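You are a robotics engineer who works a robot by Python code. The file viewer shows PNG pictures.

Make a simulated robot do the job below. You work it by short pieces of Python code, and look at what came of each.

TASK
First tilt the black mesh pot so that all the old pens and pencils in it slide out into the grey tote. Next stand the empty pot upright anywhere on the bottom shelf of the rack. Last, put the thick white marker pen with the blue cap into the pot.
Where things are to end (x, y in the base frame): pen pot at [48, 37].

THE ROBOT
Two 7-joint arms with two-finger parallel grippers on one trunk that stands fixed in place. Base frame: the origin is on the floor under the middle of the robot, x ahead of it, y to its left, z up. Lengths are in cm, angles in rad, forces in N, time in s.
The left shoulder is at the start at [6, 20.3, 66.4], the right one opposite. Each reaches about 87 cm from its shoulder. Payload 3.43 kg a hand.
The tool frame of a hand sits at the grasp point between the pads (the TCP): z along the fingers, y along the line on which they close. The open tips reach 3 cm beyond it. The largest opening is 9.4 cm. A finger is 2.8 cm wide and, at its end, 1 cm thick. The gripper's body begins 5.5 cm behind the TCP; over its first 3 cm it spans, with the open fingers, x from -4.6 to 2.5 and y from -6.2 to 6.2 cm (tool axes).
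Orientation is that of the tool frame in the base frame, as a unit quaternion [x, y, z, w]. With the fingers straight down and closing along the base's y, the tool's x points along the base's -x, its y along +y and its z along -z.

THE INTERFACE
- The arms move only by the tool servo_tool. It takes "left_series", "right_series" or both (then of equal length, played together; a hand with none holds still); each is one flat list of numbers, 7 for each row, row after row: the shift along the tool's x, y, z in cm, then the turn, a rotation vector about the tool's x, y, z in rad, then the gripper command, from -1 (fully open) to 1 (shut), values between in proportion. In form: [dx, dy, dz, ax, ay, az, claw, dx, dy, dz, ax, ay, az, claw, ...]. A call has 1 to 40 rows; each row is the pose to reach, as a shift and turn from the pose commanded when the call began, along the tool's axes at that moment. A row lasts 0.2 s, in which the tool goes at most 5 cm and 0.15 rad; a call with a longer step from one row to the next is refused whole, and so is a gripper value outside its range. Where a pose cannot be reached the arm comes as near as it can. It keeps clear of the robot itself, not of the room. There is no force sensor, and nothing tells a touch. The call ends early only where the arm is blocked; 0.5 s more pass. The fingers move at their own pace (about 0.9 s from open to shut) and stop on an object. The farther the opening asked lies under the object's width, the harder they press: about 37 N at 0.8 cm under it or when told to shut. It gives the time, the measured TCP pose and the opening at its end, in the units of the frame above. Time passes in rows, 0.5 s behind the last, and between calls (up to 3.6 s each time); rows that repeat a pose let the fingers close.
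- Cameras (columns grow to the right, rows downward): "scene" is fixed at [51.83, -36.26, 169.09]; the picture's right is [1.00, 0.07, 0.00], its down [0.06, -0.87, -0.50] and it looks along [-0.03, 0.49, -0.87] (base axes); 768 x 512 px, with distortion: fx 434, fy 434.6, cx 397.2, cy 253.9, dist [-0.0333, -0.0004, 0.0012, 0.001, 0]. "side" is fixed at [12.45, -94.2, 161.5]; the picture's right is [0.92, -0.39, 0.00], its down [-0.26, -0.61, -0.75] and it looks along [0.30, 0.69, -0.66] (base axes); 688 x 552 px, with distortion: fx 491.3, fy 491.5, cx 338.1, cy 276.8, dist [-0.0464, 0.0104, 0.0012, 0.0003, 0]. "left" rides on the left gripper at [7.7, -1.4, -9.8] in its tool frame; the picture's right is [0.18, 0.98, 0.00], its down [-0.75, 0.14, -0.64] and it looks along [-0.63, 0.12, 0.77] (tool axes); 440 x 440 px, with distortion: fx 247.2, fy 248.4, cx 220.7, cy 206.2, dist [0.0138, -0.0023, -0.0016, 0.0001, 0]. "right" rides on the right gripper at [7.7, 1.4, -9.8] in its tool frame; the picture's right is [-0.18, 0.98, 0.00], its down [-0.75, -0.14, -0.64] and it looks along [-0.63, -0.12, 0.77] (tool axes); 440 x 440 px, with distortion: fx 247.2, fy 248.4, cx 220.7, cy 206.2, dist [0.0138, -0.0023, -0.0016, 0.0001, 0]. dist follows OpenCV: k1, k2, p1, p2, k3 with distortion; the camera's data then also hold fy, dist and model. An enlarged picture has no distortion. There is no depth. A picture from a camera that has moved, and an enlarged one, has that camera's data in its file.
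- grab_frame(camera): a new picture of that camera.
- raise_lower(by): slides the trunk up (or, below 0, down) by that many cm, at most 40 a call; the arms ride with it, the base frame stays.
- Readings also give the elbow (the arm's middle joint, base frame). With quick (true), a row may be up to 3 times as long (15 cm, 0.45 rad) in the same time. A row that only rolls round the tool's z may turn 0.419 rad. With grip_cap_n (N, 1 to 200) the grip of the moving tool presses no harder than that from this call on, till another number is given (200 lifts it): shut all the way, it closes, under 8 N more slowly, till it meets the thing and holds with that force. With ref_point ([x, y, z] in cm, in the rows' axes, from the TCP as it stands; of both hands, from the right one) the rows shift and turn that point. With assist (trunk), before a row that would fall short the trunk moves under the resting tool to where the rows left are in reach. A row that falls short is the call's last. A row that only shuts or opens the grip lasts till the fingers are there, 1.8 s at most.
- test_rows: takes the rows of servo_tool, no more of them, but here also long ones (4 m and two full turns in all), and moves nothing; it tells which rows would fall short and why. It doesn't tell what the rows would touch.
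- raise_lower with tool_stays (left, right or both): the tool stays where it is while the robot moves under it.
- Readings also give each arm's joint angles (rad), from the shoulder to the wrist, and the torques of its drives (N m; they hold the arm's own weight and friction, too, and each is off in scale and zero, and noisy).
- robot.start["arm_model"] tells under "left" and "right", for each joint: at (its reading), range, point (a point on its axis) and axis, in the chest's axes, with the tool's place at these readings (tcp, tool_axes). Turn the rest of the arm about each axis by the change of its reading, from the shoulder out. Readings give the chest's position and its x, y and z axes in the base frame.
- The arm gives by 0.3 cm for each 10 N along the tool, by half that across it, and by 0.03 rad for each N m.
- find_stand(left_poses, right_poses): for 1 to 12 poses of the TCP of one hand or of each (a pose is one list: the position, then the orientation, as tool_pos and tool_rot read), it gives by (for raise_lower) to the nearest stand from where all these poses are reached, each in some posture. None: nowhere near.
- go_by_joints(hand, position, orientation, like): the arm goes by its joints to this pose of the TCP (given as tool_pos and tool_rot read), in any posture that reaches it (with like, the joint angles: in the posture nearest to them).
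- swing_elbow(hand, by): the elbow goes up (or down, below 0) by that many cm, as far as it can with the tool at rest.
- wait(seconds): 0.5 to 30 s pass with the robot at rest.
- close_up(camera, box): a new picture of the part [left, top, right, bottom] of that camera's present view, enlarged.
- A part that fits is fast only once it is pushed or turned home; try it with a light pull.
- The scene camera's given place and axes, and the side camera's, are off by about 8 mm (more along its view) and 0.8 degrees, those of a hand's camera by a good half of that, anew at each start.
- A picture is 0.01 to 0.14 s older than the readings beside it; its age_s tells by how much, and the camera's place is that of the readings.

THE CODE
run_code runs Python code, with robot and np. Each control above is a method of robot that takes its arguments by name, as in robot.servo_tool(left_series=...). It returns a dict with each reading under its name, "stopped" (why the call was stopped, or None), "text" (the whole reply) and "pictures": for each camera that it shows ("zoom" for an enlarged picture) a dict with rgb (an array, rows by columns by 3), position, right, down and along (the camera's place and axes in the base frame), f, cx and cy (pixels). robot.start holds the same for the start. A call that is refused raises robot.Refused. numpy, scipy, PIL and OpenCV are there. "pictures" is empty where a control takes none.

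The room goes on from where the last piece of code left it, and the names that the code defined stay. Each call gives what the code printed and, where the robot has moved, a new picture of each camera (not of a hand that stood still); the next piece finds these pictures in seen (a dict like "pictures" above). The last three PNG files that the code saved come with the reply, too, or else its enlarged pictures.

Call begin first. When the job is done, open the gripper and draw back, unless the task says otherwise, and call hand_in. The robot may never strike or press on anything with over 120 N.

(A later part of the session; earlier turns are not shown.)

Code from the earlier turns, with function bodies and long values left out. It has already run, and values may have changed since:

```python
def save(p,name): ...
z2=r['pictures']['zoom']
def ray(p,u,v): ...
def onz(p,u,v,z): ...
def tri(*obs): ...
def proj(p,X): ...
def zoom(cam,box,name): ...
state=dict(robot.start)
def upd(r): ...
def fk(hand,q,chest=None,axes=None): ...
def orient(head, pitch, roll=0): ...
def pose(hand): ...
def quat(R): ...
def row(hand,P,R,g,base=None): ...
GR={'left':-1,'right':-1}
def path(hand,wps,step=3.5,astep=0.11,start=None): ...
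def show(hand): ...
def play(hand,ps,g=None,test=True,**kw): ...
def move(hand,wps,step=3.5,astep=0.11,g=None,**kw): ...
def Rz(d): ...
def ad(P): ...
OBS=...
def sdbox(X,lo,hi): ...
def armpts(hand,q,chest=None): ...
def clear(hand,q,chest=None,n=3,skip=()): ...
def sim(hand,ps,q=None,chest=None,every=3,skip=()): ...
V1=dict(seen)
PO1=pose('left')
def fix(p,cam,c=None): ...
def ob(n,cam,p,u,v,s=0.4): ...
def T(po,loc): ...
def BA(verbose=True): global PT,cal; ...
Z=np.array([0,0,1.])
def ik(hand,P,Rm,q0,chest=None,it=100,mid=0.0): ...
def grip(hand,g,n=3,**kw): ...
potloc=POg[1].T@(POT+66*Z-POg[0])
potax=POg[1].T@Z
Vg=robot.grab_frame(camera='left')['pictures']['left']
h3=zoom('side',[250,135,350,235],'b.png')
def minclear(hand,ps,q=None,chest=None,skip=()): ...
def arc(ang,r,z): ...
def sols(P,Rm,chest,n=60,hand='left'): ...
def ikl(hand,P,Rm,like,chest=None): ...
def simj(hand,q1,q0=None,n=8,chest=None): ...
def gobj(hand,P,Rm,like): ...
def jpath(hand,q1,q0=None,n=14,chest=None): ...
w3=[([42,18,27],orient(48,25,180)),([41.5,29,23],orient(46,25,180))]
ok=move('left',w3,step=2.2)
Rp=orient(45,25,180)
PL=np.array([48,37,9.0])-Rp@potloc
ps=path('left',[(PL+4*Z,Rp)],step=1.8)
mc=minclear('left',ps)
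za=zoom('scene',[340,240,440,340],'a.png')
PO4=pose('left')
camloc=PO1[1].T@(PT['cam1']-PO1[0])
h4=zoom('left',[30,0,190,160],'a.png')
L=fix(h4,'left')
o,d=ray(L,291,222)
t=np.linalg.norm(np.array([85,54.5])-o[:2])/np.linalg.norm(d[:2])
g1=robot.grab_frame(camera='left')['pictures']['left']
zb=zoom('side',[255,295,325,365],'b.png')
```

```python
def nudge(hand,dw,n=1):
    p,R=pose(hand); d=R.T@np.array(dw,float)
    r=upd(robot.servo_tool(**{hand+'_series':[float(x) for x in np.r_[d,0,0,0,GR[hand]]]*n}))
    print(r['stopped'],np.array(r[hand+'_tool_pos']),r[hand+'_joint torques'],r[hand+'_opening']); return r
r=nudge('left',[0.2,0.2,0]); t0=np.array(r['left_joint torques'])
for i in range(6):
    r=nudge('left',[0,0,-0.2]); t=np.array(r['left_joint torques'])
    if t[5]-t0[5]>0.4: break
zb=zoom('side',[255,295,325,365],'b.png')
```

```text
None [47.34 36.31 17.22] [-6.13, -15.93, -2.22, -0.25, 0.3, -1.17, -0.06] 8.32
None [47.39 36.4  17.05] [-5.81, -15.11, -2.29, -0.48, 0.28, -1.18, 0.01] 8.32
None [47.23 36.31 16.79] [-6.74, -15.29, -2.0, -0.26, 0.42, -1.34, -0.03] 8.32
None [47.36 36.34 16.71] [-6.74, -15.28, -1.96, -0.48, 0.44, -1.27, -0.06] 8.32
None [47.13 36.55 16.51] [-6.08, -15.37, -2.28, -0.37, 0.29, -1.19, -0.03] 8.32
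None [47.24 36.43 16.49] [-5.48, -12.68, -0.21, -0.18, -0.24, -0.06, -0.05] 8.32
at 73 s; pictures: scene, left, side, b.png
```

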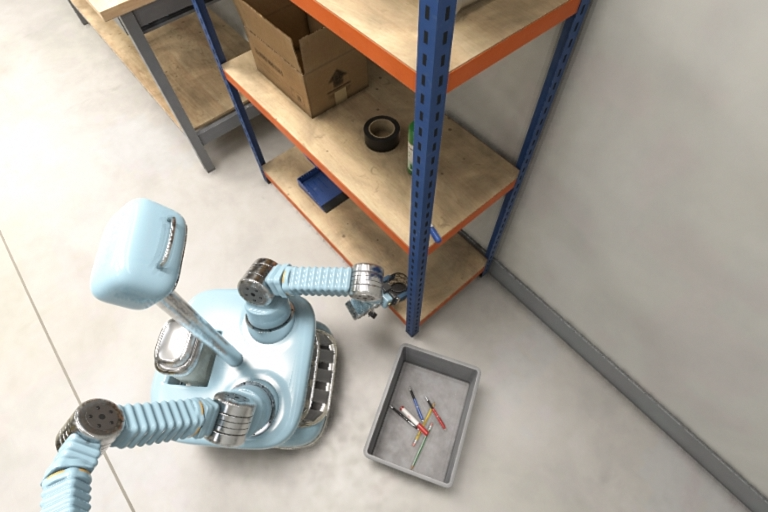

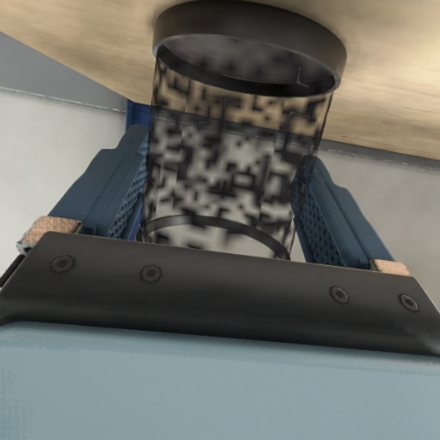

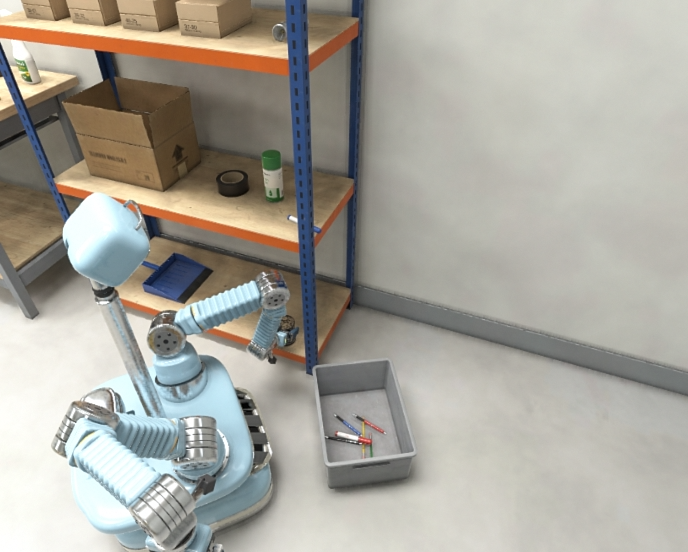

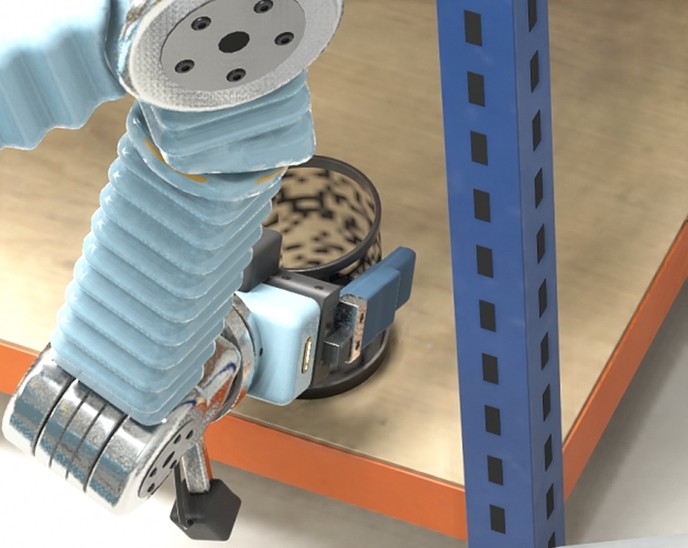

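```python
grip('left',-1,5)
p,R=pose('left')
ok=move('left',[(p-R[:,2]*6.5,Rp)],step=0.9)
if ok: move('left',[([42,30.5,27],orient(44,28,180))],step=1.5)
print(clear('left',state['left_joint angles']))
za=zoom('scene',[350,250,430,330],'a.png'); zb=zoom('side',[245,285,335,375],'b.png')
```

```text
None opening 9.41
left tcp [42.92 32.11 18.88] z [ 0.64  0.64 -0.42] x [-0.3  -0.3  -0.91] open 9.41 
  q [-0.28  1.26 -0.45  2.38  0.76 -1.36  0.39] elbow [38.67, 15.85, 57.86] chest [0.05, 0.01, 48.37] 
  tq [-5.22, -14.52, -1.65, 0.53, 0.29, -0.95, -0.07]
left tcp [42.22 30.45 27.27] z [ 0.63  0.62 -0.47] x [-0.34 -0.32 -0.88] open 9.41 
  q [-0.42  0.95 -0.48  2.56  0.79 -1.24  0.24] elbow [33.98, 16.39, 68.04] chest [0.04, 0.01, 48.37] 
  tq [-5.75, -11.71, -0.5, -0.52, 0.22, -1.03, -0.05]
[(3.8, 'postF', 'fing'), (10.7, 'mid', 'elbow'), (16.2, 'bot', 'fing')]
at 78 s; pictures: scene, left, side, a.png, b.png
```

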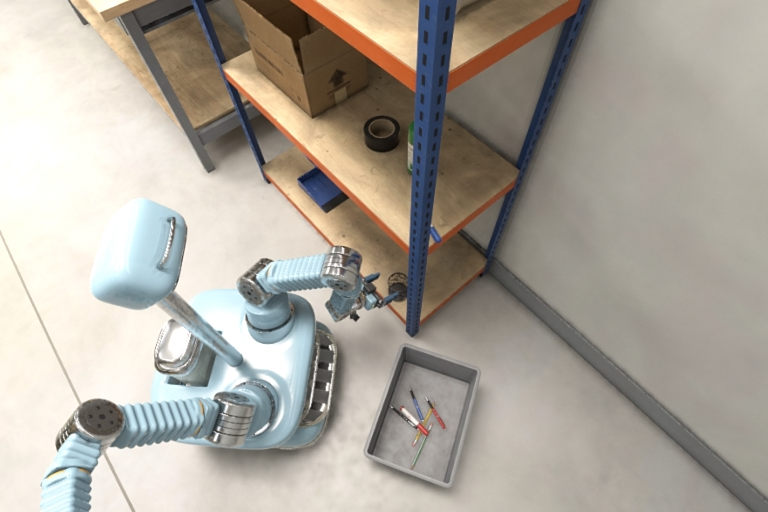

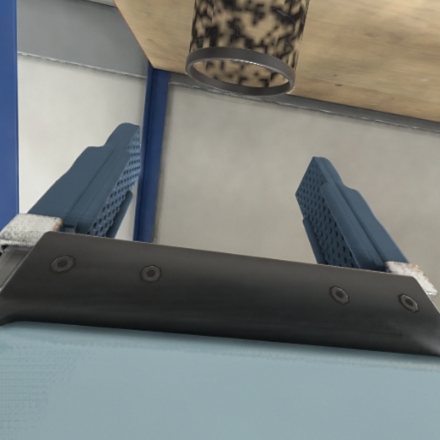

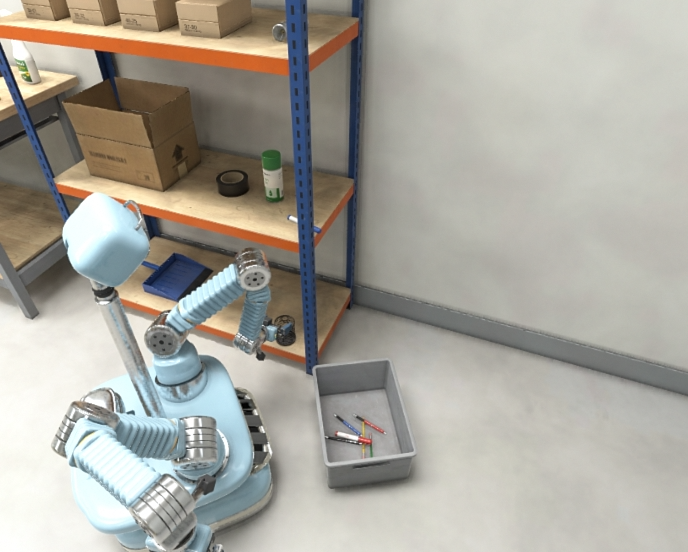

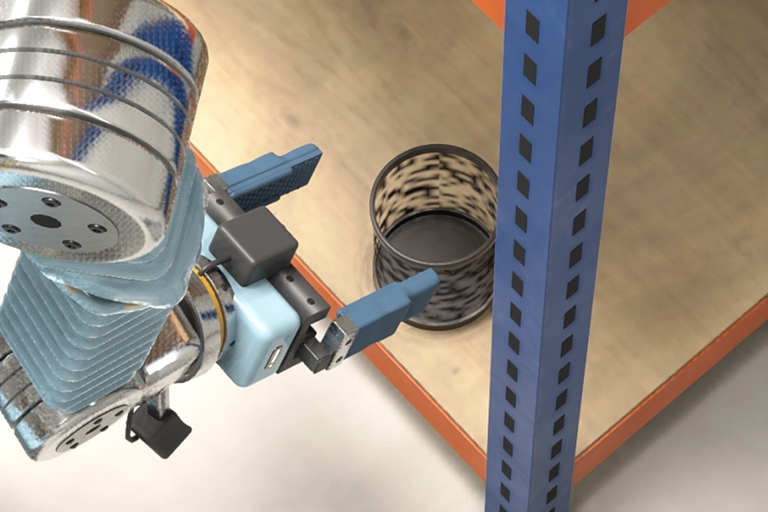

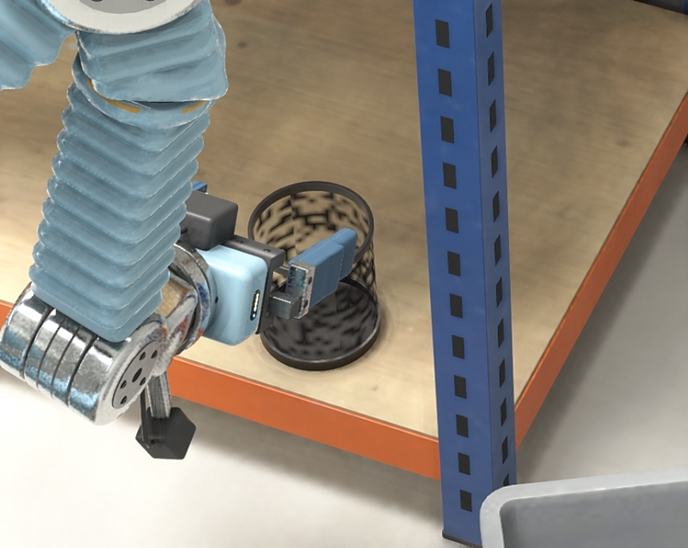

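```python
V5=dict(seen)
print('rim',tri((fix(za,'scene'),438,205),(fix(zb,'side'),312,229),(fix(V5['left'],'left'),241,72)))
OBS['bot']=([0,0,4],[110,45,9.5]); c=ad(np.array([48,37,0.])); OBS['pot']=([c[0]-4.2,c[1]-4.2,9.5],[c[0]+4.2,c[1]+4.2,19.5])
ps=path('left',[([42,20,30],orient(35,35,180)),([44,12,33],orient(10,50,180))],step=2.5); q=sim('left',ps,every=3)
qC,e=ikl('left',np.array([40,12,48.]),orient(-10,85,180),[-0.3,0.3,-0.1,2.1,0.1,0.7,0]); print(qC,e)
ps2=jpath('left',qC,q0=q,n=18); q=sim('left',ps2,q,every=2)
ch=np.array(state['chest position'])+[0,0,18]
Rm_=orient(-60,75,0)
ps3=path('left',[([38,17,82],orient(-10,88,180)),([38,27,84],orient(55,88,180)),([42,35,82],Rm_),([54,36.5,76],Rm_),([54.6,35.6,69.4],Rm_)],start=(ps2[-1][0]+18*Z,ps2[-1][1])); q=sim('left',ps3,q,ch,every=2)
```

```text
rim (array([48.04, 37.42, 18.51]), [0.09, 0.11, 0.2])
0 [42.18 28.36 27.82] [-0.47  0.93 -0.45  2.56  0.82 -1.21  0.2 ] e0.03 el [33. 15. 70.] [(2.2, 'postF', 'fing'), (7.0, 'pot', 'fing')]
3 [42.04 22.09 29.45] [-0.6   0.84 -0.37  2.56  0.94 -1.11  0.09] e0.06 el [30. 13. 73.] [(5.7, 'postF', 'fing'), (10.5, 'pot', 'fing')]
6 [42.8 16.8 31.2] [-0.67  0.7  -0.33  2.56  0.92 -0.92 -0.13] e0.05 el [26. 15. 76.] [(7.4, 'postF', 'fing'), (13.8, 'pot', 'fing')]
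9 [44. 12. 33.] [-0.69  0.56 -0.34  2.52  0.89 -0.63 -0.42] e0.00 el [23. 18. 78.] [(8.9, 'postF', 'fing'), (17.3, 'pot', 'fing')]
[-0.5   0.15 -0.09  2.12 -0.4   0.97  0.46] 0.00493625501722233
0 [44.35  9.89 33.37] [-0.66  0.53 -0.3   2.5   0.83 -0.55 -0.39] e0.00 el [23. 19. 79.] [(10.1, 'postF', 'fing'), (18.9, 'pot', 'fing')]
2 [44.51  6.19 34.57] [-0.59  0.48 -0.22  2.46  0.73 -0.38 -0.34] e0.00 el [22. 21. 79.] [(12.8, 'postF', 'fing'), (18.4, 'mid', 'elbow')]
4 [44.05  3.43 36.14] [-0.55  0.43 -0.17  2.41  0.69 -0.21 -0.34] e0.00 el [21. 22. 79.] [(15.5, 'postF', 'fing'), (18.2, 'mid', 'elbow')]
6 [43.18  1.77 37.85] [-0.61  0.4  -0.23  2.37  0.71 -0.01 -0.39] e0.00 el [20. 22. 80.] [(16.2, 'postF', 'wrist'), (17.7, 'mid', 'wrist')]
8 [42.14  1.28 39.56] [-0.8   0.38 -0.45  2.32  0.66  0.21 -0.37] e0.00 el [18. 21. 81.] [(15.2, 'postF', 'wrist'), (16.2, 'mid', 'wrist')]
10 [41.17  1.97 41.21] [-0.95  0.36 -0.62  2.28  0.51  0.39 -0.26] e0.00 el [16. 21. 81.] [(14.1, 'postF', 'wrist'), (14.7, 'mid', 'wrist')]
12 [40.44  3.75 42.86] [-1.08  0.34 -0.76  2.23  0.34  0.55 -0.14] e0.00 el [15. 21. 82.] [(13.1, 'postF', 'wrist'), (13.6, 'mid', 'wrist')]
14 [40.04  6.49 44.65] [-1.19  0.31 -0.88  2.19  0.15  0.7  -0.  ] e0.00 el [13. 21. 82.] [(12.1, 'postF', 'wrist'), (12.6, 'mid', 'wrist')]
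16 [39.96 10.01 46.76] [-1.3   0.28 -1.    2.14 -0.04  0.84  0.13] e0.00 el [12. 22. 82.] [(11.3, 'postF', 'wrist'), (11.8, 'mid', 'wrist')]
17 [40. 12. 48.] [-1.35  0.27 -1.06  2.12 -0.14  0.91  0.2 ] e0.00 el [11. 22. 83.] [(11.0, 'postF', 'wrist'), (11.6, 'mid', 'wrist')]
0 [39.6 13.  69.2] [-1.42  0.18 -1.1   2.07 -0.21  1.04  0.25] e0.00 el [ 10.  25. 100.] [(10.5, 'postF', 'wrist'), (11.5, 'mid', 'fing')]
2 [38.8 15.  75.6] [-1.53  0.04 -1.11  1.93 -0.31  1.3   0.33] e0.00 el [  9.  29. 100.] [(9.6, 'postF', 'wrist'), (12.9, 'mid', 'fing')]
4 [38. 17. 82.] [-1.57 -0.04 -1.08  1.76 -0.35  1.54  0.34] e0.00 el [ 9. 32. 99.] [(8.9, 'postF', 'wrist'), (15.5, 'top', 'wrist')]
6 [38.   18.82 82.36] [-1.55 -0.08 -1.07  1.75 -0.4   1.57  0.54] e0.00 el [ 9. 33. 98.] [(8.3, 'postF', 'wrist'), (14.4, 'top', 'wrist')]
8 [38.   20.64 82.73] [-1.52 -0.12 -1.05  1.74 -0.43  1.61  0.73] e0.00 el [ 9. 34. 98.] [(7.8, 'postF', 'wrist'), (13.4, 'top', 'wrist')]
10 [38.   22.45 83.09] [-1.49 -0.14 -1.03  1.72 -0.46  1.64  0.91] e0.00 el [ 9. 35. 98.] [(7.6, 'postF', 'wrist'), (12.4, 'top', 'wrist')]
12 [38.   24.27 83.45] [-1.45 -0.16 -1.01  1.7  -0.48  1.66  1.09] e0.00 el [ 9. 36. 97.] [(7.5, 'postF', 'wrist'), (11.4, 'top', 'wrist')]
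14 [38.   26.09 83.82] [-1.4  -0.17 -1.    1.68 -0.5   1.69  1.25] e0.00 el [ 8. 36. 97.] [(7.6, 'postF', 'body'), (10.4, 'top', 'wrist')]
16 [38.36 27.73 83.82] [-1.36 -0.17 -1.01  1.65 -0.48  1.68  1.39] e0.00 el [ 8. 36. 97.] [(6.6, 'postF', 'body'), (9.6, 'top', 'wrist')]
18 [39.09 29.18 83.45] [-1.32 -0.16 -1.06  1.63 -0.43  1.65  1.51] e0.00 el [ 8. 36. 97.] [(6.1, 'postF', 'fing'), (9.4, 'top', 'wrist')]
20 [39.82 30.64 83.09] [-1.28 -0.15 -1.1   1.6  -0.38  1.62  1.64] e0.00 el [ 8. 36. 97.] [(6.5, 'postF', 'fing'), (9.5, 'top', 'wrist')]
22 [40.55 32.09 82.73] [-1.24 -0.14 -1.14  1.58 -0.33  1.58  1.76] e0.00 el [ 8. 36. 97.] [(7.0, 'postF', 'cam'), (9.8, 'top', 'wrist')]
24 [41.27 33.55 82.36] [-1.2  -0.13 -1.18  1.56 -0.27  1.54  1.88] e0.00 el [ 8. 36. 97.] [(5.9, 'postF', 'cam'), (10.0, 'top', 'wrist')]
26 [42. 35. 82.] [-1.16 -0.11 -1.22  1.55 -0.22  1.49  2.01] e0.00 el [ 8. 35. 97.] [(6.4, 'postF', 'cam'), (10.4, 'top', 'wrist')]
28 [48.   35.75 79.  ] [-0.78  0.34 -1.31  1.42  0.28  1.45  1.57] e0.00 el [17. 25. 99.] [(2.7, 'postF', 'cam'), (7.0, 'can', 'body')]
30 [54.  36.5 76. ] [-0.49  0.54 -1.17  1.25  0.46  1.48  1.5 ] e0.00 el [24. 24. 96.] [(3.8, 'postF', 'cam'), (5.1, 'can', 'flange')]
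32 [54.6 35.6 69.4] [-0.49  0.58 -1.14  1.41  0.51  1.3   1.44] e0.00 el [25. 24. 95.] [(0.2, 'mid', 'fing'), (2.9, 'can', 'wrist')]
at 78 s; pictures: none, as the robot has not moved
```

```python
ps=path('left',[([41,28,24.5],orient(45,27,180)),([42,18,27],orient(45,27,180)),([47,9,32],orient(15,42,180))],step=2.5)
q=sim('left',ps,every=2); mc=minclear('left',ps); print(mc)
if mc[0]>2.5 and play('left',ps):
    qC,e=ikl('left',np.array([42,8,48.]),orient(-15,85,180),[-0.5,0.3,-0.1,2.1,0.0,0.7,0]); print(qC,e)
    ps2=jpath('left',qC,n=22); mc=minclear('left',ps2); print(mc)
    if mc[0]>4 and play('left',ps2):
        r=upd(robot.raise_lower(by=18)); print(r['stopped']); show('left')
```

```text
0 [41.61 29.23 25.88] [-0.43  1.02 -0.43  2.54  0.84 -1.27  0.28] e0.00 el [35. 15. 67.] [(3.6, 'postF', 'fing'), (5.5, 'pot', 'fing')]
2 [41.2 26.  25. ] [-0.48  1.08 -0.35  2.51  0.98 -1.29  0.29] e0.00 el [35. 12. 65.] [(3.9, 'postF', 'fing'), (6.7, 'pot', 'fing')]
4 [41.6 22.  26. ] [-0.57  1.06 -0.28  2.48  1.13 -1.26  0.2 ] e0.00 el [33. 10. 67.] [(5.8, 'postF', 'fing'), (9.4, 'pot', 'fing')]
6 [42. 18. 27.] [-0.64  1.05 -0.21  2.42  1.28 -1.25  0.11] e0.00 el [32.  8. 68.] [(8.4, 'postF', 'fing'), (12.2, 'pot', 'fing')]
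8 [43.67 15.   28.67] [-0.65  0.93 -0.19  2.44  1.16 -1.17 -0.03] e0.00 el [30. 10. 71.] [(8.9, 'postF', 'fing'), (13.5, 'pot', 'fing')]
10 [45.33 12.   30.33] [-0.64  0.82 -0.18  2.44  1.06 -1.04 -0.19] e0.00 el [28. 12. 74.] [(8.7, 'postF', 'fing'), (15.8, 'pot', 'fing')]
12 [47.  9. 32.] [-0.62  0.71 -0.17  2.41  0.99 -0.87 -0.36] e0.00 el [27. 15. 76.] [(9.1, 'postF', 'fing'), (17.7, 'mid', 'elbow')]
(3.6, 'postF', 'fing')
left tcp [47.12  9.35 31.75] z [ 0.72  0.19 -0.67] x [-0.65 -0.17 -0.74] open 9.41 
  q [-0.64  0.71 -0.2   2.41  0.97 -0.85 -0.35] elbow [26.64, 14.88, 75.5] chest [0.04, -0.01, 48.37] 
  tq [-4.74, -12.26, 1.06, -3.05, -0.28, -0.9, 0.0]
[-0.65  0.26 -0.2   2.02 -0.34  0.97  0.39] 0.003704269117213039
(9.9, 'postF', 'fing')
left tcp [42.04  7.66 48.1 ] z [ 0.09 -0.02 -1.  ] x [-0.96  0.25 -0.09] open 9.41 
  q [-1.41  0.48 -1.14  2.01  0.12  0.94 -0.03] elbow [12.14, 15.09, 81.94] chest [0.08, -0.06, 48.15] 
  tq [-3.24, -5.14, -0.58, -6.42, 0.02, -0.13, -0.06]
None
left tcp [41.98  7.55 66.17] z [ 0.09 -0.02 -1.  ] x [-0.96  0.25 -0.09] open 9.41 
  q [-1.41  0.48 -1.15  2.01  0.12  0.94 -0.03] elbow [12.08, 15.25, 99.74] chest [0.11, 0.0, 65.91] 
  tq [-3.73, -5.82, -0.9, -6.4, -0.07, -0.01, -0.06]
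at 90 s; pictures: scene, right, left, side
```

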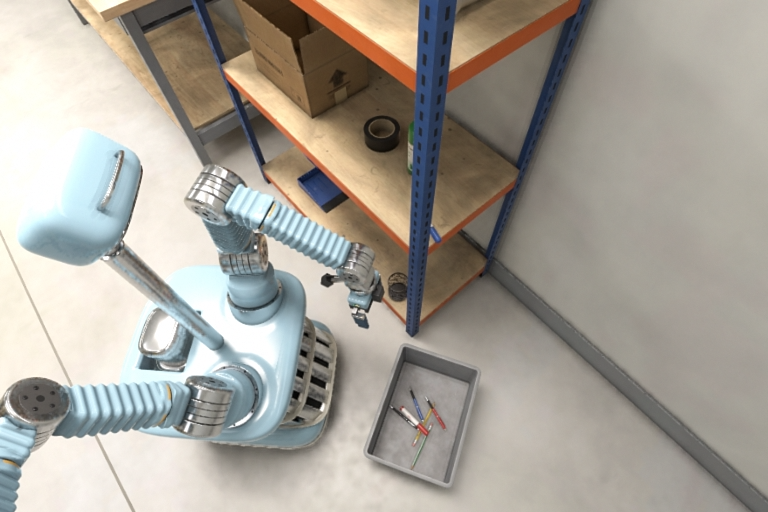

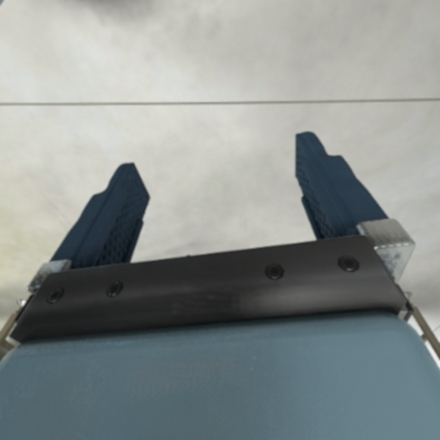

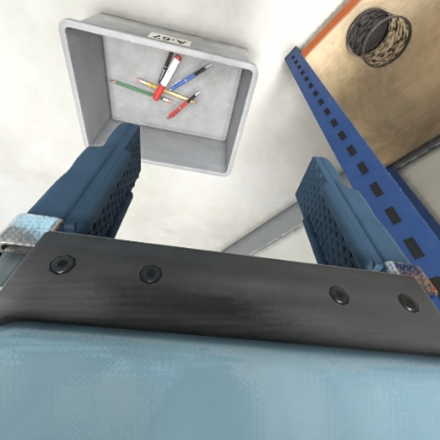

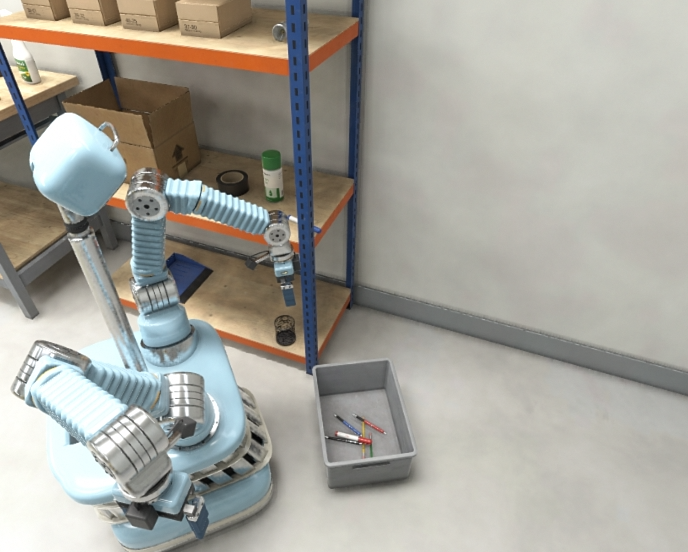

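```python
ps=path('left',[([38,16,80],orient(-10,87,180)),([38,27,81],orient(10,85,180)),([44,35,80],orient(10,85,180))],step=3)
q=sim('left',ps,every=2); mc=minclear('left',ps); print(mc)
if mc[0]>3: play('left',ps)
V6=robot.grab_frame(camera='left')['pictures']['left']; PO6=pose('left')
uv=proj(fix(V6,'left'),[PT['mtail'],PT['mcap']]); print(uv)
c=uv.mean(0); m6=zoom('left',[int(c[0]-90),int(c[1]-90),int(c[0]+90),int(c[1]+90)],'a.png')
```

```text
0 [41.32  8.96 68.47] [-1.48  0.42 -1.21  1.99  0.06  1.01  0.01] e0.00 el [ 11.  17. 100.] [(12.2, 'postF', 'wrist'), (13.0, 'mid', 'fing')]
2 [39.99 11.77 73.09] [-1.64  0.28 -1.35  1.94 -0.07  1.17  0.1 ] e0.00 el [  9.  21. 100.] [(10.9, 'postF', 'wrist'), (12.9, 'mid', 'fing')]
4 [38.66 14.59 77.69] [-1.9   0.1  -1.51  1.86 -0.24  1.35  0.25] e0.00 el [  8.  28. 100.] [(10.0, 'postF', 'wrist'), (14.3, 'mid', 'fing')]
6 [38.   18.75 80.25] [-2.12  0.24 -1.92  1.82 -0.13  1.41  0.11] e0.00 el [  5.  25. 100.] [(9.3, 'postF', 'wrist'), (14.6, 'mid', 'fing')]
8 [38.   24.25 80.75] [-2.11  0.29 -2.11  1.81 -0.11  1.4   0.08] e0.00 el [  5.  24. 100.] [(8.5, 'postF', 'bbox'), (13.1, 'mid', 'fing')]
10 [39.5  29.   80.75] [-2.08  0.22 -2.15  1.74 -0.18  1.4   0.11] e0.00 el [  6.  26. 100.] [(8.0, 'postF', 'wrist'), (11.7, 'mid', 'fing')]
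12 [42.5  33.   80.25] [-2.07  0.04 -2.11  1.63 -0.33  1.44  0.15] e0.00 el [ 9. 31. 99.] [(6.5, 'postF', 'wrist'), (11.0, 'mid', 'fing')]
13 [44. 35. 80.] [-2.08 -0.05 -2.08  1.57 -0.41  1.47  0.18] e0.00 el [10. 33. 98.] [(6.4, 'postF', 'wrist'), (10.7, 'mid', 'fing')]
(6.4, 'postF', 'wrist')
left tcp [44.02 35.01 80.18] z [ 0.08  0.02 -1.  ] x [-0.98 -0.17 -0.08] open 9.41 
  q [-1.24  0.14 -1.44  1.56 -0.2   1.41 -0.01] elbow [11.07, 28.03, 99.27] chest [0.12, -0.18, 66.22] 
  tq [-4.01, 1.97, 1.49, -6.36, -0.09, -0.18, 0.01]
[[224.06 183.89]
 [114.19 197.45]]
at 93 s; pictures: scene, left, side, a.png
```

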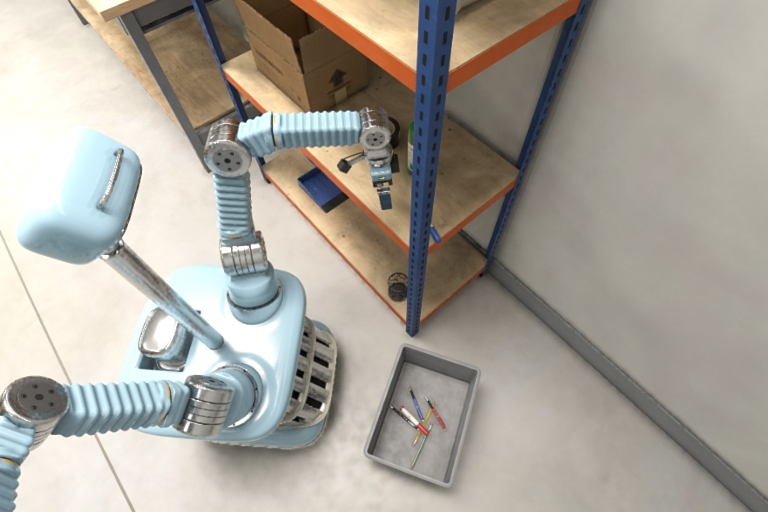

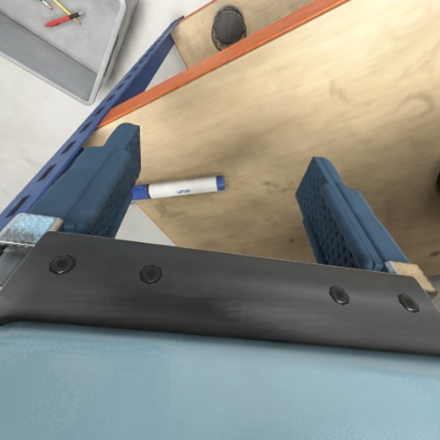

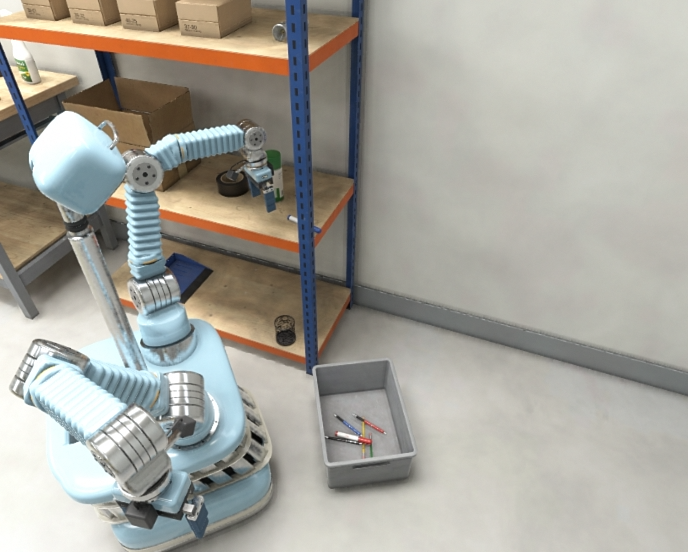

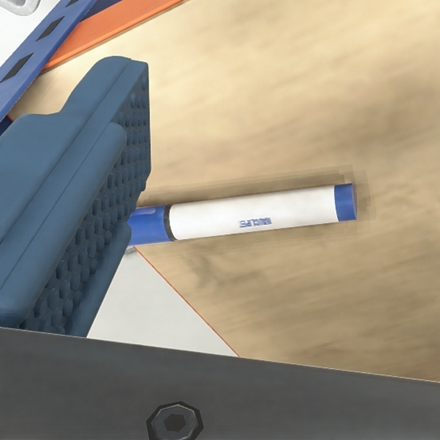

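```python
L=fix(m6,'left')
print('tail',tri((L,355,201),(fix(z2,'side'),260,382),(fix(h3,'side'),281,451)), onz(L,355,201,67),onz(L,172,222,67))
print('diam',np.linalg.norm(np.cross(ray(L,260,194)[1],ray(L,264,231)[1]))*np.linalg.norm(onz(L,262,212,67)-L['position']))
tail=onz(L,355,201,67); mid=onz(L,172,222,67); m=(mid-tail)/np.linalg.norm(mid-tail); print(m,np.degrees(np.arctan2(m[1],m[0])))
ps=path('left',[([44,38,80],orient(65,88,180)),([45,39,80],Rm_),([53.5,38.5,78],Rm_),([54.2,36.3,75],Rm_)],step=2)
q=sim('left',ps,every=2); mc=minclear('left',ps); print(mc)
if mc[0]>2.5: play('left',ps,g=0.0)
V7=robot.grab_frame(camera='left')['pictures']['left']; PO7=pose('left')
zb=zoom('side',[250,150,350,250],'b.png')
print(clear('left',state['left_joint angles']))
```

```text
tail (array([52.91, 38.31, 67.27]), [0.02, 0.01, 0.04]) [53.08 38.38 67.  ] [57.54 30.5  67.  ]
diam 1.7811967236631052
[ 0.49 -0.87  0.  ] -60.50707137532272
0 [44.02 35.34 80.16] [-1.22  0.17 -1.45  1.55 -0.18  1.41  0.06] e0.00 el [ 12.  27. 100.] [(6.0, 'postF', 'wrist'), (10.9, 'mid', 'fing')]
2 [44.01 36.01 80.12] [-1.18  0.22 -1.49  1.54 -0.12  1.42  0.2 ] e0.00 el [ 12.  26. 100.] [(6.1, 'postF', 'wrist'), (10.8, 'mid', 'fing')]
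4 [44.01 36.67 80.08] [-1.14  0.28 -1.52  1.52 -0.07  1.43  0.35] e0.00 el [ 13.  25. 100.] [(6.3, 'postF', 'wrist'), (10.7, 'can', 'bbox')]
6 [44.   37.34 80.04] [-1.09  0.33 -1.55  1.5  -0.01  1.44  0.49] e0.00 el [ 14.  23. 100.] [(6.5, 'postF', 'wrist'), (10.1, 'can', 'bbox')]
8 [44. 38. 80.] [-1.04  0.38 -1.57  1.48  0.05  1.46  0.64] e0.00 el [16. 22. 99.] [(6.7, 'postF', 'wrist'), (9.6, 'can', 'bbox')]
10 [44.2 38.2 80. ] [-0.98  0.4  -1.57  1.45  0.14  1.5   0.77] e0.00 el [17. 22. 99.] [(7.4, 'postF', 'cam'), (9.2, 'can', 'bbox')]
12 [44.4 38.4 80. ] [-0.92  0.42 -1.58  1.43  0.23  1.53  0.9 ] e0.00 el [17. 22. 99.] [(6.8, 'postF', 'cam'), (8.7, 'can', 'body')]
14 [44.6 38.6 80. ] [-0.89  0.44 -1.6   1.42  0.31  1.55  1.04] e0.00 el [18. 22. 99.] [(6.6, 'postF', 'cam'), (7.5, 'can', 'body')]
16 [44.8 38.8 80. ] [-0.86  0.45 -1.63  1.42  0.39  1.56  1.19] e0.00 el [18. 22. 99.] [(6.5, 'can', 'body'), (6.7, 'postF', 'cam')]
18 [45. 39. 80.] [-0.85  0.46 -1.66  1.43  0.46  1.56  1.33] e0.00 el [19. 22. 98.] [(5.9, 'can', 'body'), (7.1, 'postF', 'cam')]
20 [48.4 38.8 79.2] [-0.69  0.53 -1.53  1.33  0.53  1.58  1.34] e0.00 el [22. 22. 97.] [(4.0, 'can', 'body'), (5.3, 'postF', 'cam')]
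22 [51.8 38.6 78.4] [-0.55  0.6  -1.44  1.22  0.6   1.61  1.36] e0.00 el [25. 23. 95.] [(3.7, 'can', 'body'), (4.9, 'postF', 'cam')]
24 [53.85 37.4  76.5 ] [-0.52  0.65 -1.4   1.21  0.65  1.58  1.37] e0.00 el [26. 22. 94.] [(4.5, 'can', 'flange'), (4.5, 'postF', 'cam')]
25 [54.2 36.3 75. ] [-0.55  0.67 -1.41  1.27  0.66  1.53  1.37] e0.00 el [26. 21. 94.] [(3.8, 'postF', 'cam'), (4.9, 'can', 'flange')]
(3.7, 'can', 'body')
left tcp [54.19 36.4  74.77] z [ 0.13 -0.23 -0.97] x [ 0.48 -0.84  0.26] open 4.72 
  q [-0.56  0.65 -1.39  1.27  0.64  1.52  1.38] elbow [26.39, 21.74, 94.24] chest [0.15, -0.18, 66.22] 
  tq [-6.23, -10.78, -2.87, -6.35, 0.25, 0.09, -0.02]
[(3.7, 'postF', 'cam'), (5.0, 'can', 'flange'), (5.7, 'mid', 'fing')]
at 99 s; pictures: scene, left, side, b.png
```

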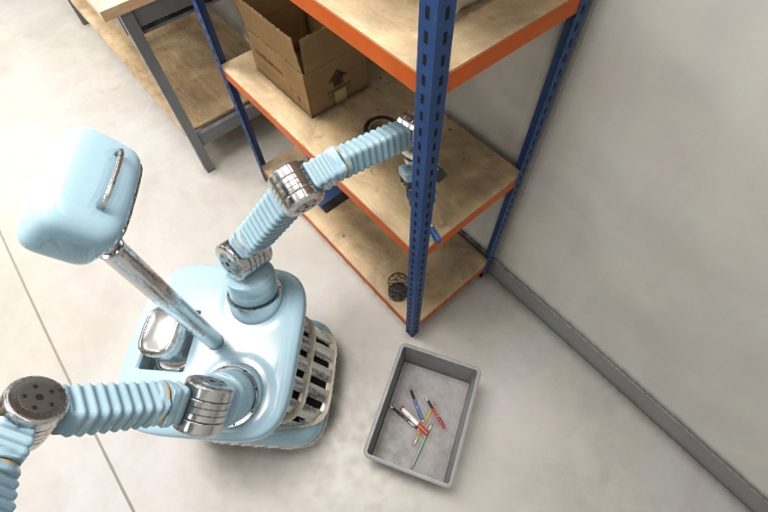

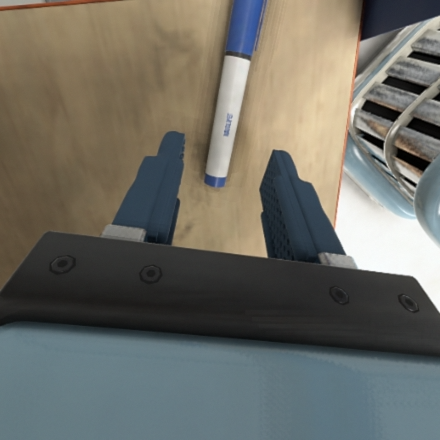

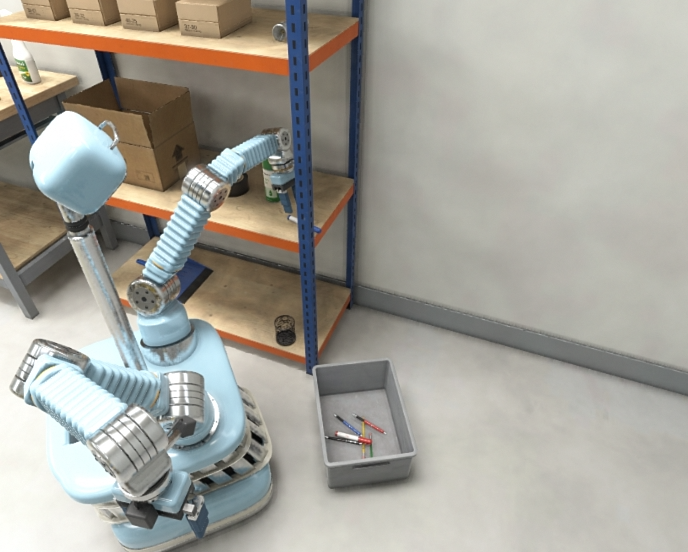

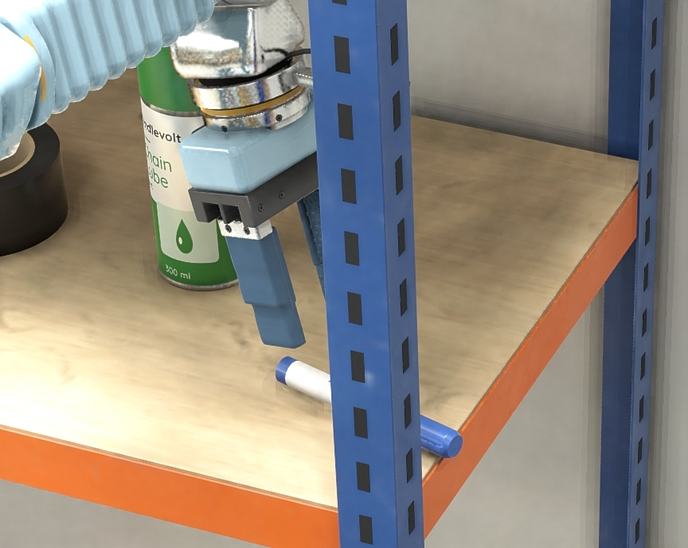

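```python
L7=fix(V7,'left')
print(tri((L7,215,184),(fix(m6,'left'),355,201)), tri((L7,238,56),(fix(m6,'left'),172,222)))
tail=onz(L7,215,184,67.1); mid=onz(L7,238,56,67.1); m=(mid-tail)/np.linalg.norm(mid-tail); hd=np.degrees(np.arctan2(m[1],m[0])); print(tail,mid,hd)
Rm_=orient(hd,75,0)
G=tail+m*(3.3-0.67); G[2]=0; print(G)
move('left',[(G+72*Z,Rm_),(G+70.3*Z,Rm_)],step=0.8)
r=nudge('left',[0,0,0]); t0=np.array(r['left_joint torques'])
for i in range(6):
    r=nudge('left',[0,0,-0.15]); t=np.array(r['left_joint torques'])
    if t[3]-t0[3]>0.9 or r['left_tool_pos'][2]<69.4: break
zb=zoom('side',[270,185,330,245],'b.png')
print(clear('left',state['left_joint angles']))
```

```text
(array([53.02, 38.17, 67.05]), [0.19, 0.19]) (array([57.56, 30.29, 67.03]), [0.21, 0.21])
[53.05 37.96 67.1 ] [57.58 30.08 67.1 ] -60.06129524424511
[54.36 35.68  0.  ]
left tcp [54.48 35.53 70.36] z [ 0.13 -0.23 -0.97] x [ 0.48 -0.84  0.26] open 4.72 
  q [-0.57  0.69 -1.38  1.4   0.68  1.41  1.32] elbow [26.57, 20.96, 94.2] chest [0.12, -0.04, 66.41] 
  tq [-6.39, -11.01, -3.21, -5.87, 0.24, -0.01, -0.07]
None [54.48 35.55 70.36] [-5.77, -10.34, -2.95, -6.32, 0.29, 0.09, -0.03] 4.72
None [54.51 35.8  70.23] [-5.96, -10.53, -2.86, -6.0, 0.31, 0.02, -0.03] 4.72
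None [54.37 35.71 69.98] [-6.48, -11.19, -3.17, -5.84, 0.29, 0.0, -0.07] 4.72
None [54.35 35.66 69.93] [-6.48, -10.95, -3.19, -5.84, 0.28, -0.01, -0.05] 4.72
None [54.46 35.69 69.76] [-7.02, -9.7, -2.48, -5.5, 0.45, 0.12, -0.03] 4.72
None [54.45 35.66 69.76] [-5.92, -9.84, -2.05, -4.61, 0.25, 0.16, -0.07] 4.68
[(0.8, 'mid', 'fing'), (3.3, 'postF', 'cam'), (3.5, 'can', 'wrist')]
at 104 s; pictures: scene, left, side, b.png
```

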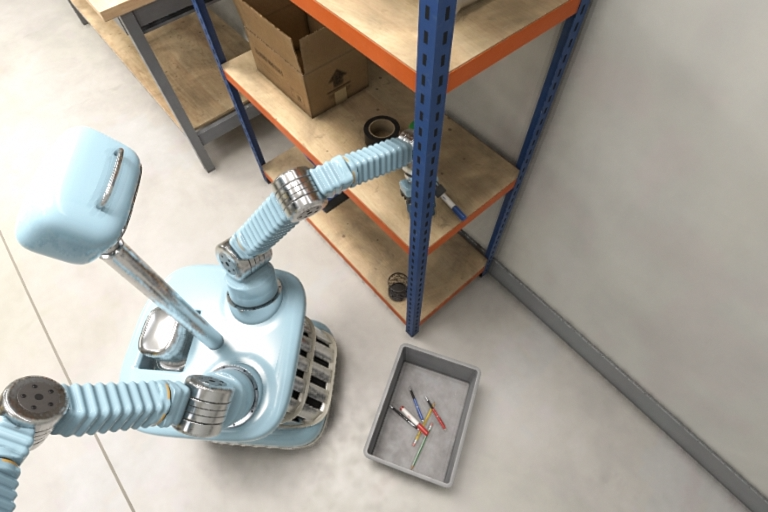

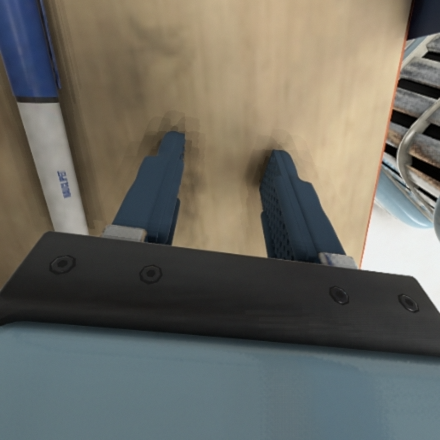

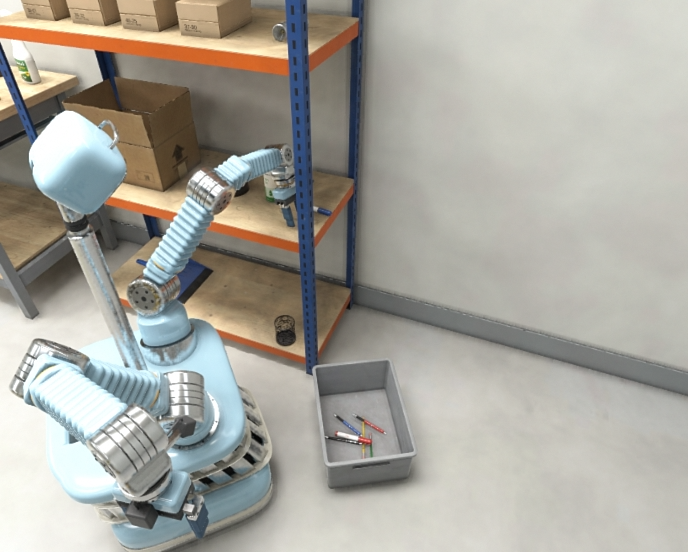

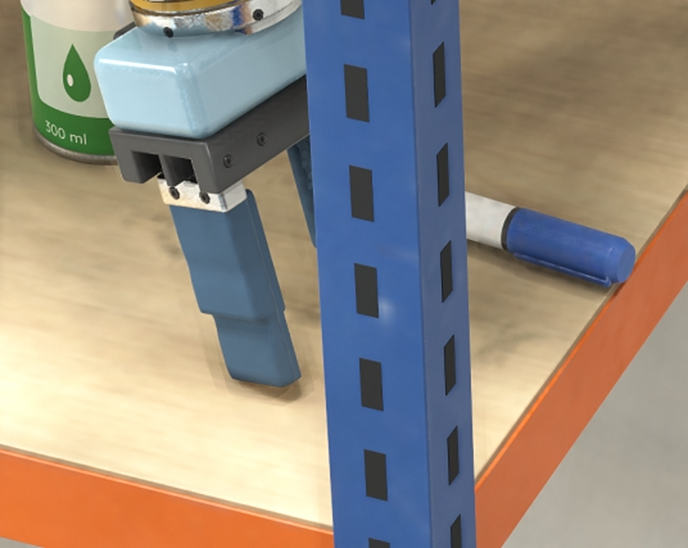

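```python
zA=zoom('scene',[410,165,490,245],'a.png')
p,R=pose('left')
move('left',[(p+6*Z,Rm_)],step=1.2)
upd(robot.wait(seconds=2))
zB=zoom('scene',[410,165,490,245],'b.png')
zC=zoom('side',[250,140,360,250],'c.png')
V8=robot.grab_frame(camera='left')['pictures']['left']; PO8=pose('left')
```

```text
left tcp [54.29 35.51 75.82] z [ 0.13 -0.23 -0.97] x [ 0.48 -0.84  0.26] open 4.7 
  q [-0.58  0.67 -1.41  1.25  0.65  1.55  1.4 ] elbow [26.12, 21.29, 94.44] chest [0.12, -0.04, 66.42] 
  tq [-6.09, -10.54, -2.81, -5.9, 0.28, 0.01, -0.05]
at 108 s; pictures: scene, left, side, a.png, b.png, c.png
```

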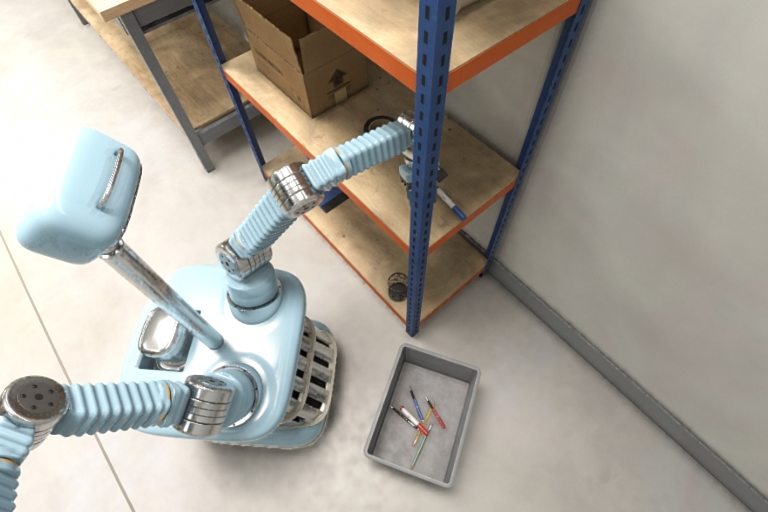

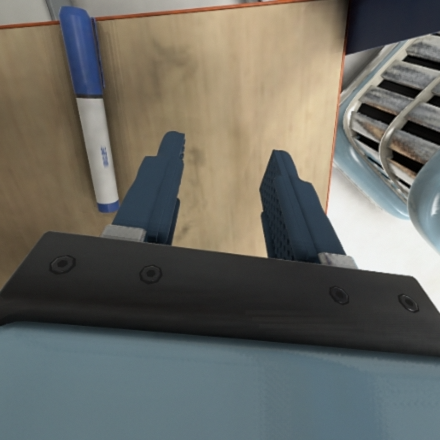

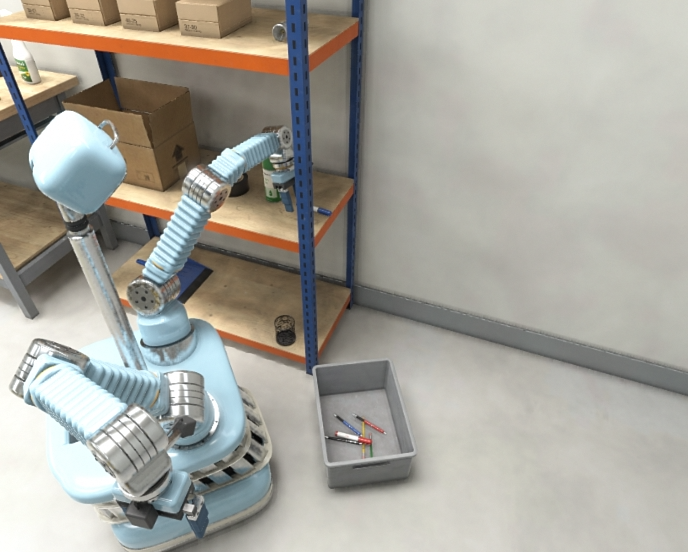

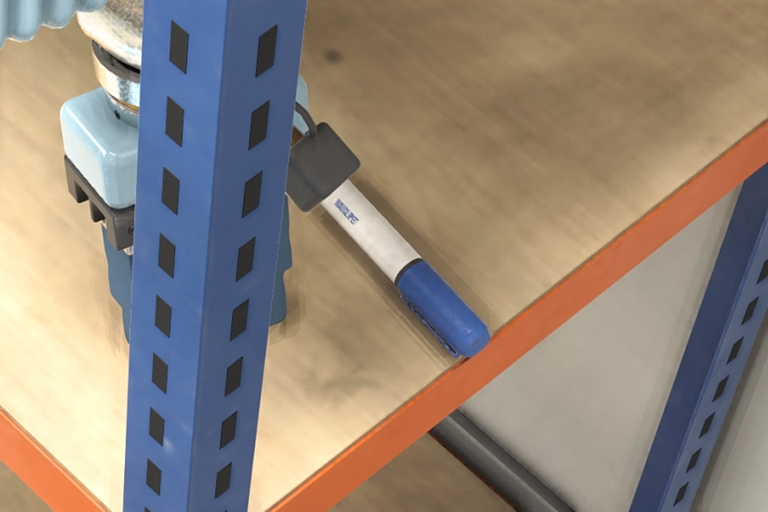

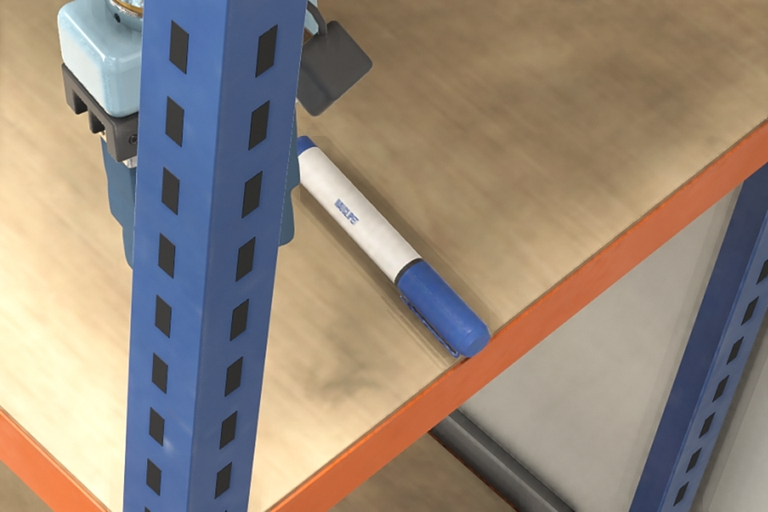

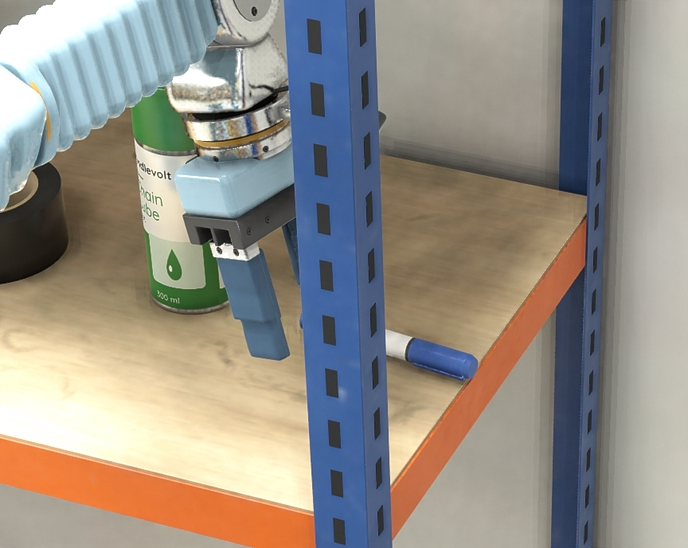

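```python
L8=fix(V8,'left')
tail,e1=tri((L8,109,209),(fix(zB,'scene'),302,143)); mid,e2=tri((L8,90,96),(fix(zB,'scene'),410,273),(fix(zC,'side'),408,349)); cap,e3=tri((L8,73,10),(fix(zB,'scene'),478,345),(fix(zC,'side'),472,368))
print(tail,mid,cap,e1,e2,e3,np.linalg.norm(cap-tail))
m=(cap-tail);m[2]=0;m/=np.linalg.norm(m); hd=np.degrees(np.arctan2(m[1],m[0])); print(hd)
# can as a cylinder
print('can',tri((fix(z2,'side'),194,135),(fix(V1['left'],'left'),281,200)),onz(fix(zC,'side'),190,290,66.3),onz(fix(h3,'side'),207,346,66.3))
CAN=np.array([53.3,53.7])
def canclear(q):
    out=[]
    for n,X,r in armpts('left',q):
        dr=np.linalg.norm(X[:2]-CAN)-3.3; dz=X[2]-85.5
        out.append((round(float(np.hypot(max(dr,0),max(dz,0))-r),1),n))
    return sorted(out)[:3]
for gam in(15,10,5,0):
  for s in(3.3,4.2):
    Rm2=orient(hd,90-gam,0); G=tail+m*(s-2.55*np.tan(np.radians(gam))); G[2]=69.8
    q,e=ik('left',G,Rm2,state['left_joint angles']); print(gam,s,G,q,canclear(q),clear('left',q,n=3,skip=('fing',)))
```

```text
[58.64 41.93 71.89] [63.81 37.84 67.86] [66.88 34.11 67.82] [0.09, 0.09] [0.23, 0.19, 0.34] [0.15, 0.14, 0.22] 12.070036467991814
-43.4822264472181
can (array([52.98, 52.16, 83.95]), [0.18, 0.18]) [52.59 53.27 66.3 ] [52.88 53.17 66.3 ]
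15 3.3 [60.53 40.13 69.8 ] [-0.31  0.85 -1.34  1.08  0.84  1.48  1.61] [(1.2, 'wrist'), (3.3, 'fore'), (3.7, 'flange')] [(0.2, 'can', 'wrist'), (5.5, 'postF', 'fore'), (8.1, 'mid', 'bbox')]
15 4.2 [61.19 39.51 69.8 ] [-0.31  0.86 -1.33  1.05  0.85  1.49  1.63] [(1.9, 'wrist'), (4.0, 'fore'), (4.5, 'flange')] [(0.9, 'can', 'wrist'), (4.8, 'postF', 'fore'), (8.1, 'mid', 'bbox')]
10 3.3 [60.7  39.97 69.8 ] [-0.31  0.89 -1.36  1.01  0.79  1.52  1.65] [(2.9, 'wrist'), (5.0, 'flange'), (5.0, 'fore')] [(2.1, 'can', 'wrist'), (3.9, 'postF', 'fore'), (8.5, 'mid', 'bbox')]
10 4.2 [61.36 39.35 69.8 ] [-0.3   0.9  -1.35  0.99  0.8   1.53  1.67] [(3.6, 'wrist'), (5.8, 'fore'), (5.9, 'flange')] [(2.8, 'can', 'wrist'), (3.3, 'postF', 'fore'), (8.5, 'mid', 'bbox')]
5 3.3 [60.87 39.81 69.8 ] [-0.3   0.92 -1.37  0.94  0.74  1.57  1.69] [(4.7, 'wrist'), (6.4, 'flange'), (6.8, 'fore')] [(2.4, 'postF', 'fore'), (3.9, 'can', 'wrist'), (8.8, 'mid', 'bbox')]
5 4.2 [61.52 39.19 69.8 ] [-0.29  0.94 -1.36  0.91  0.75  1.58  1.72] [(5.4, 'wrist'), (7.2, 'flange'), (7.6, 'fore')] [(1.8, 'postF', 'fore'), (4.7, 'can', 'wrist'), (8.8, 'mid', 'bbox')]
0 3.3 [61.03 39.66 69.8 ] [-0.28  0.96 -1.38  0.87  0.7   1.62  1.73] [(6.5, 'wrist'), (7.7, 'bbox'), (7.7, 'flange')] [(1.0, 'postF', 'fore'), (5.8, 'can', 'wrist'), (9.0, 'mid', 'body')]
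0 4.2 [61.68 39.04 69.8 ] [-0.27  0.98 -1.37  0.83  0.71  1.63  1.76] [(7.3, 'wrist'), (8.5, 'bbox'), (8.6, 'flange')] [(0.5, 'postF', 'fore'), (6.6, 'can', 'wrist'), (9.0, 'mid', 'body')]
at 108 s; pictures: none, as the robot has not moved
```

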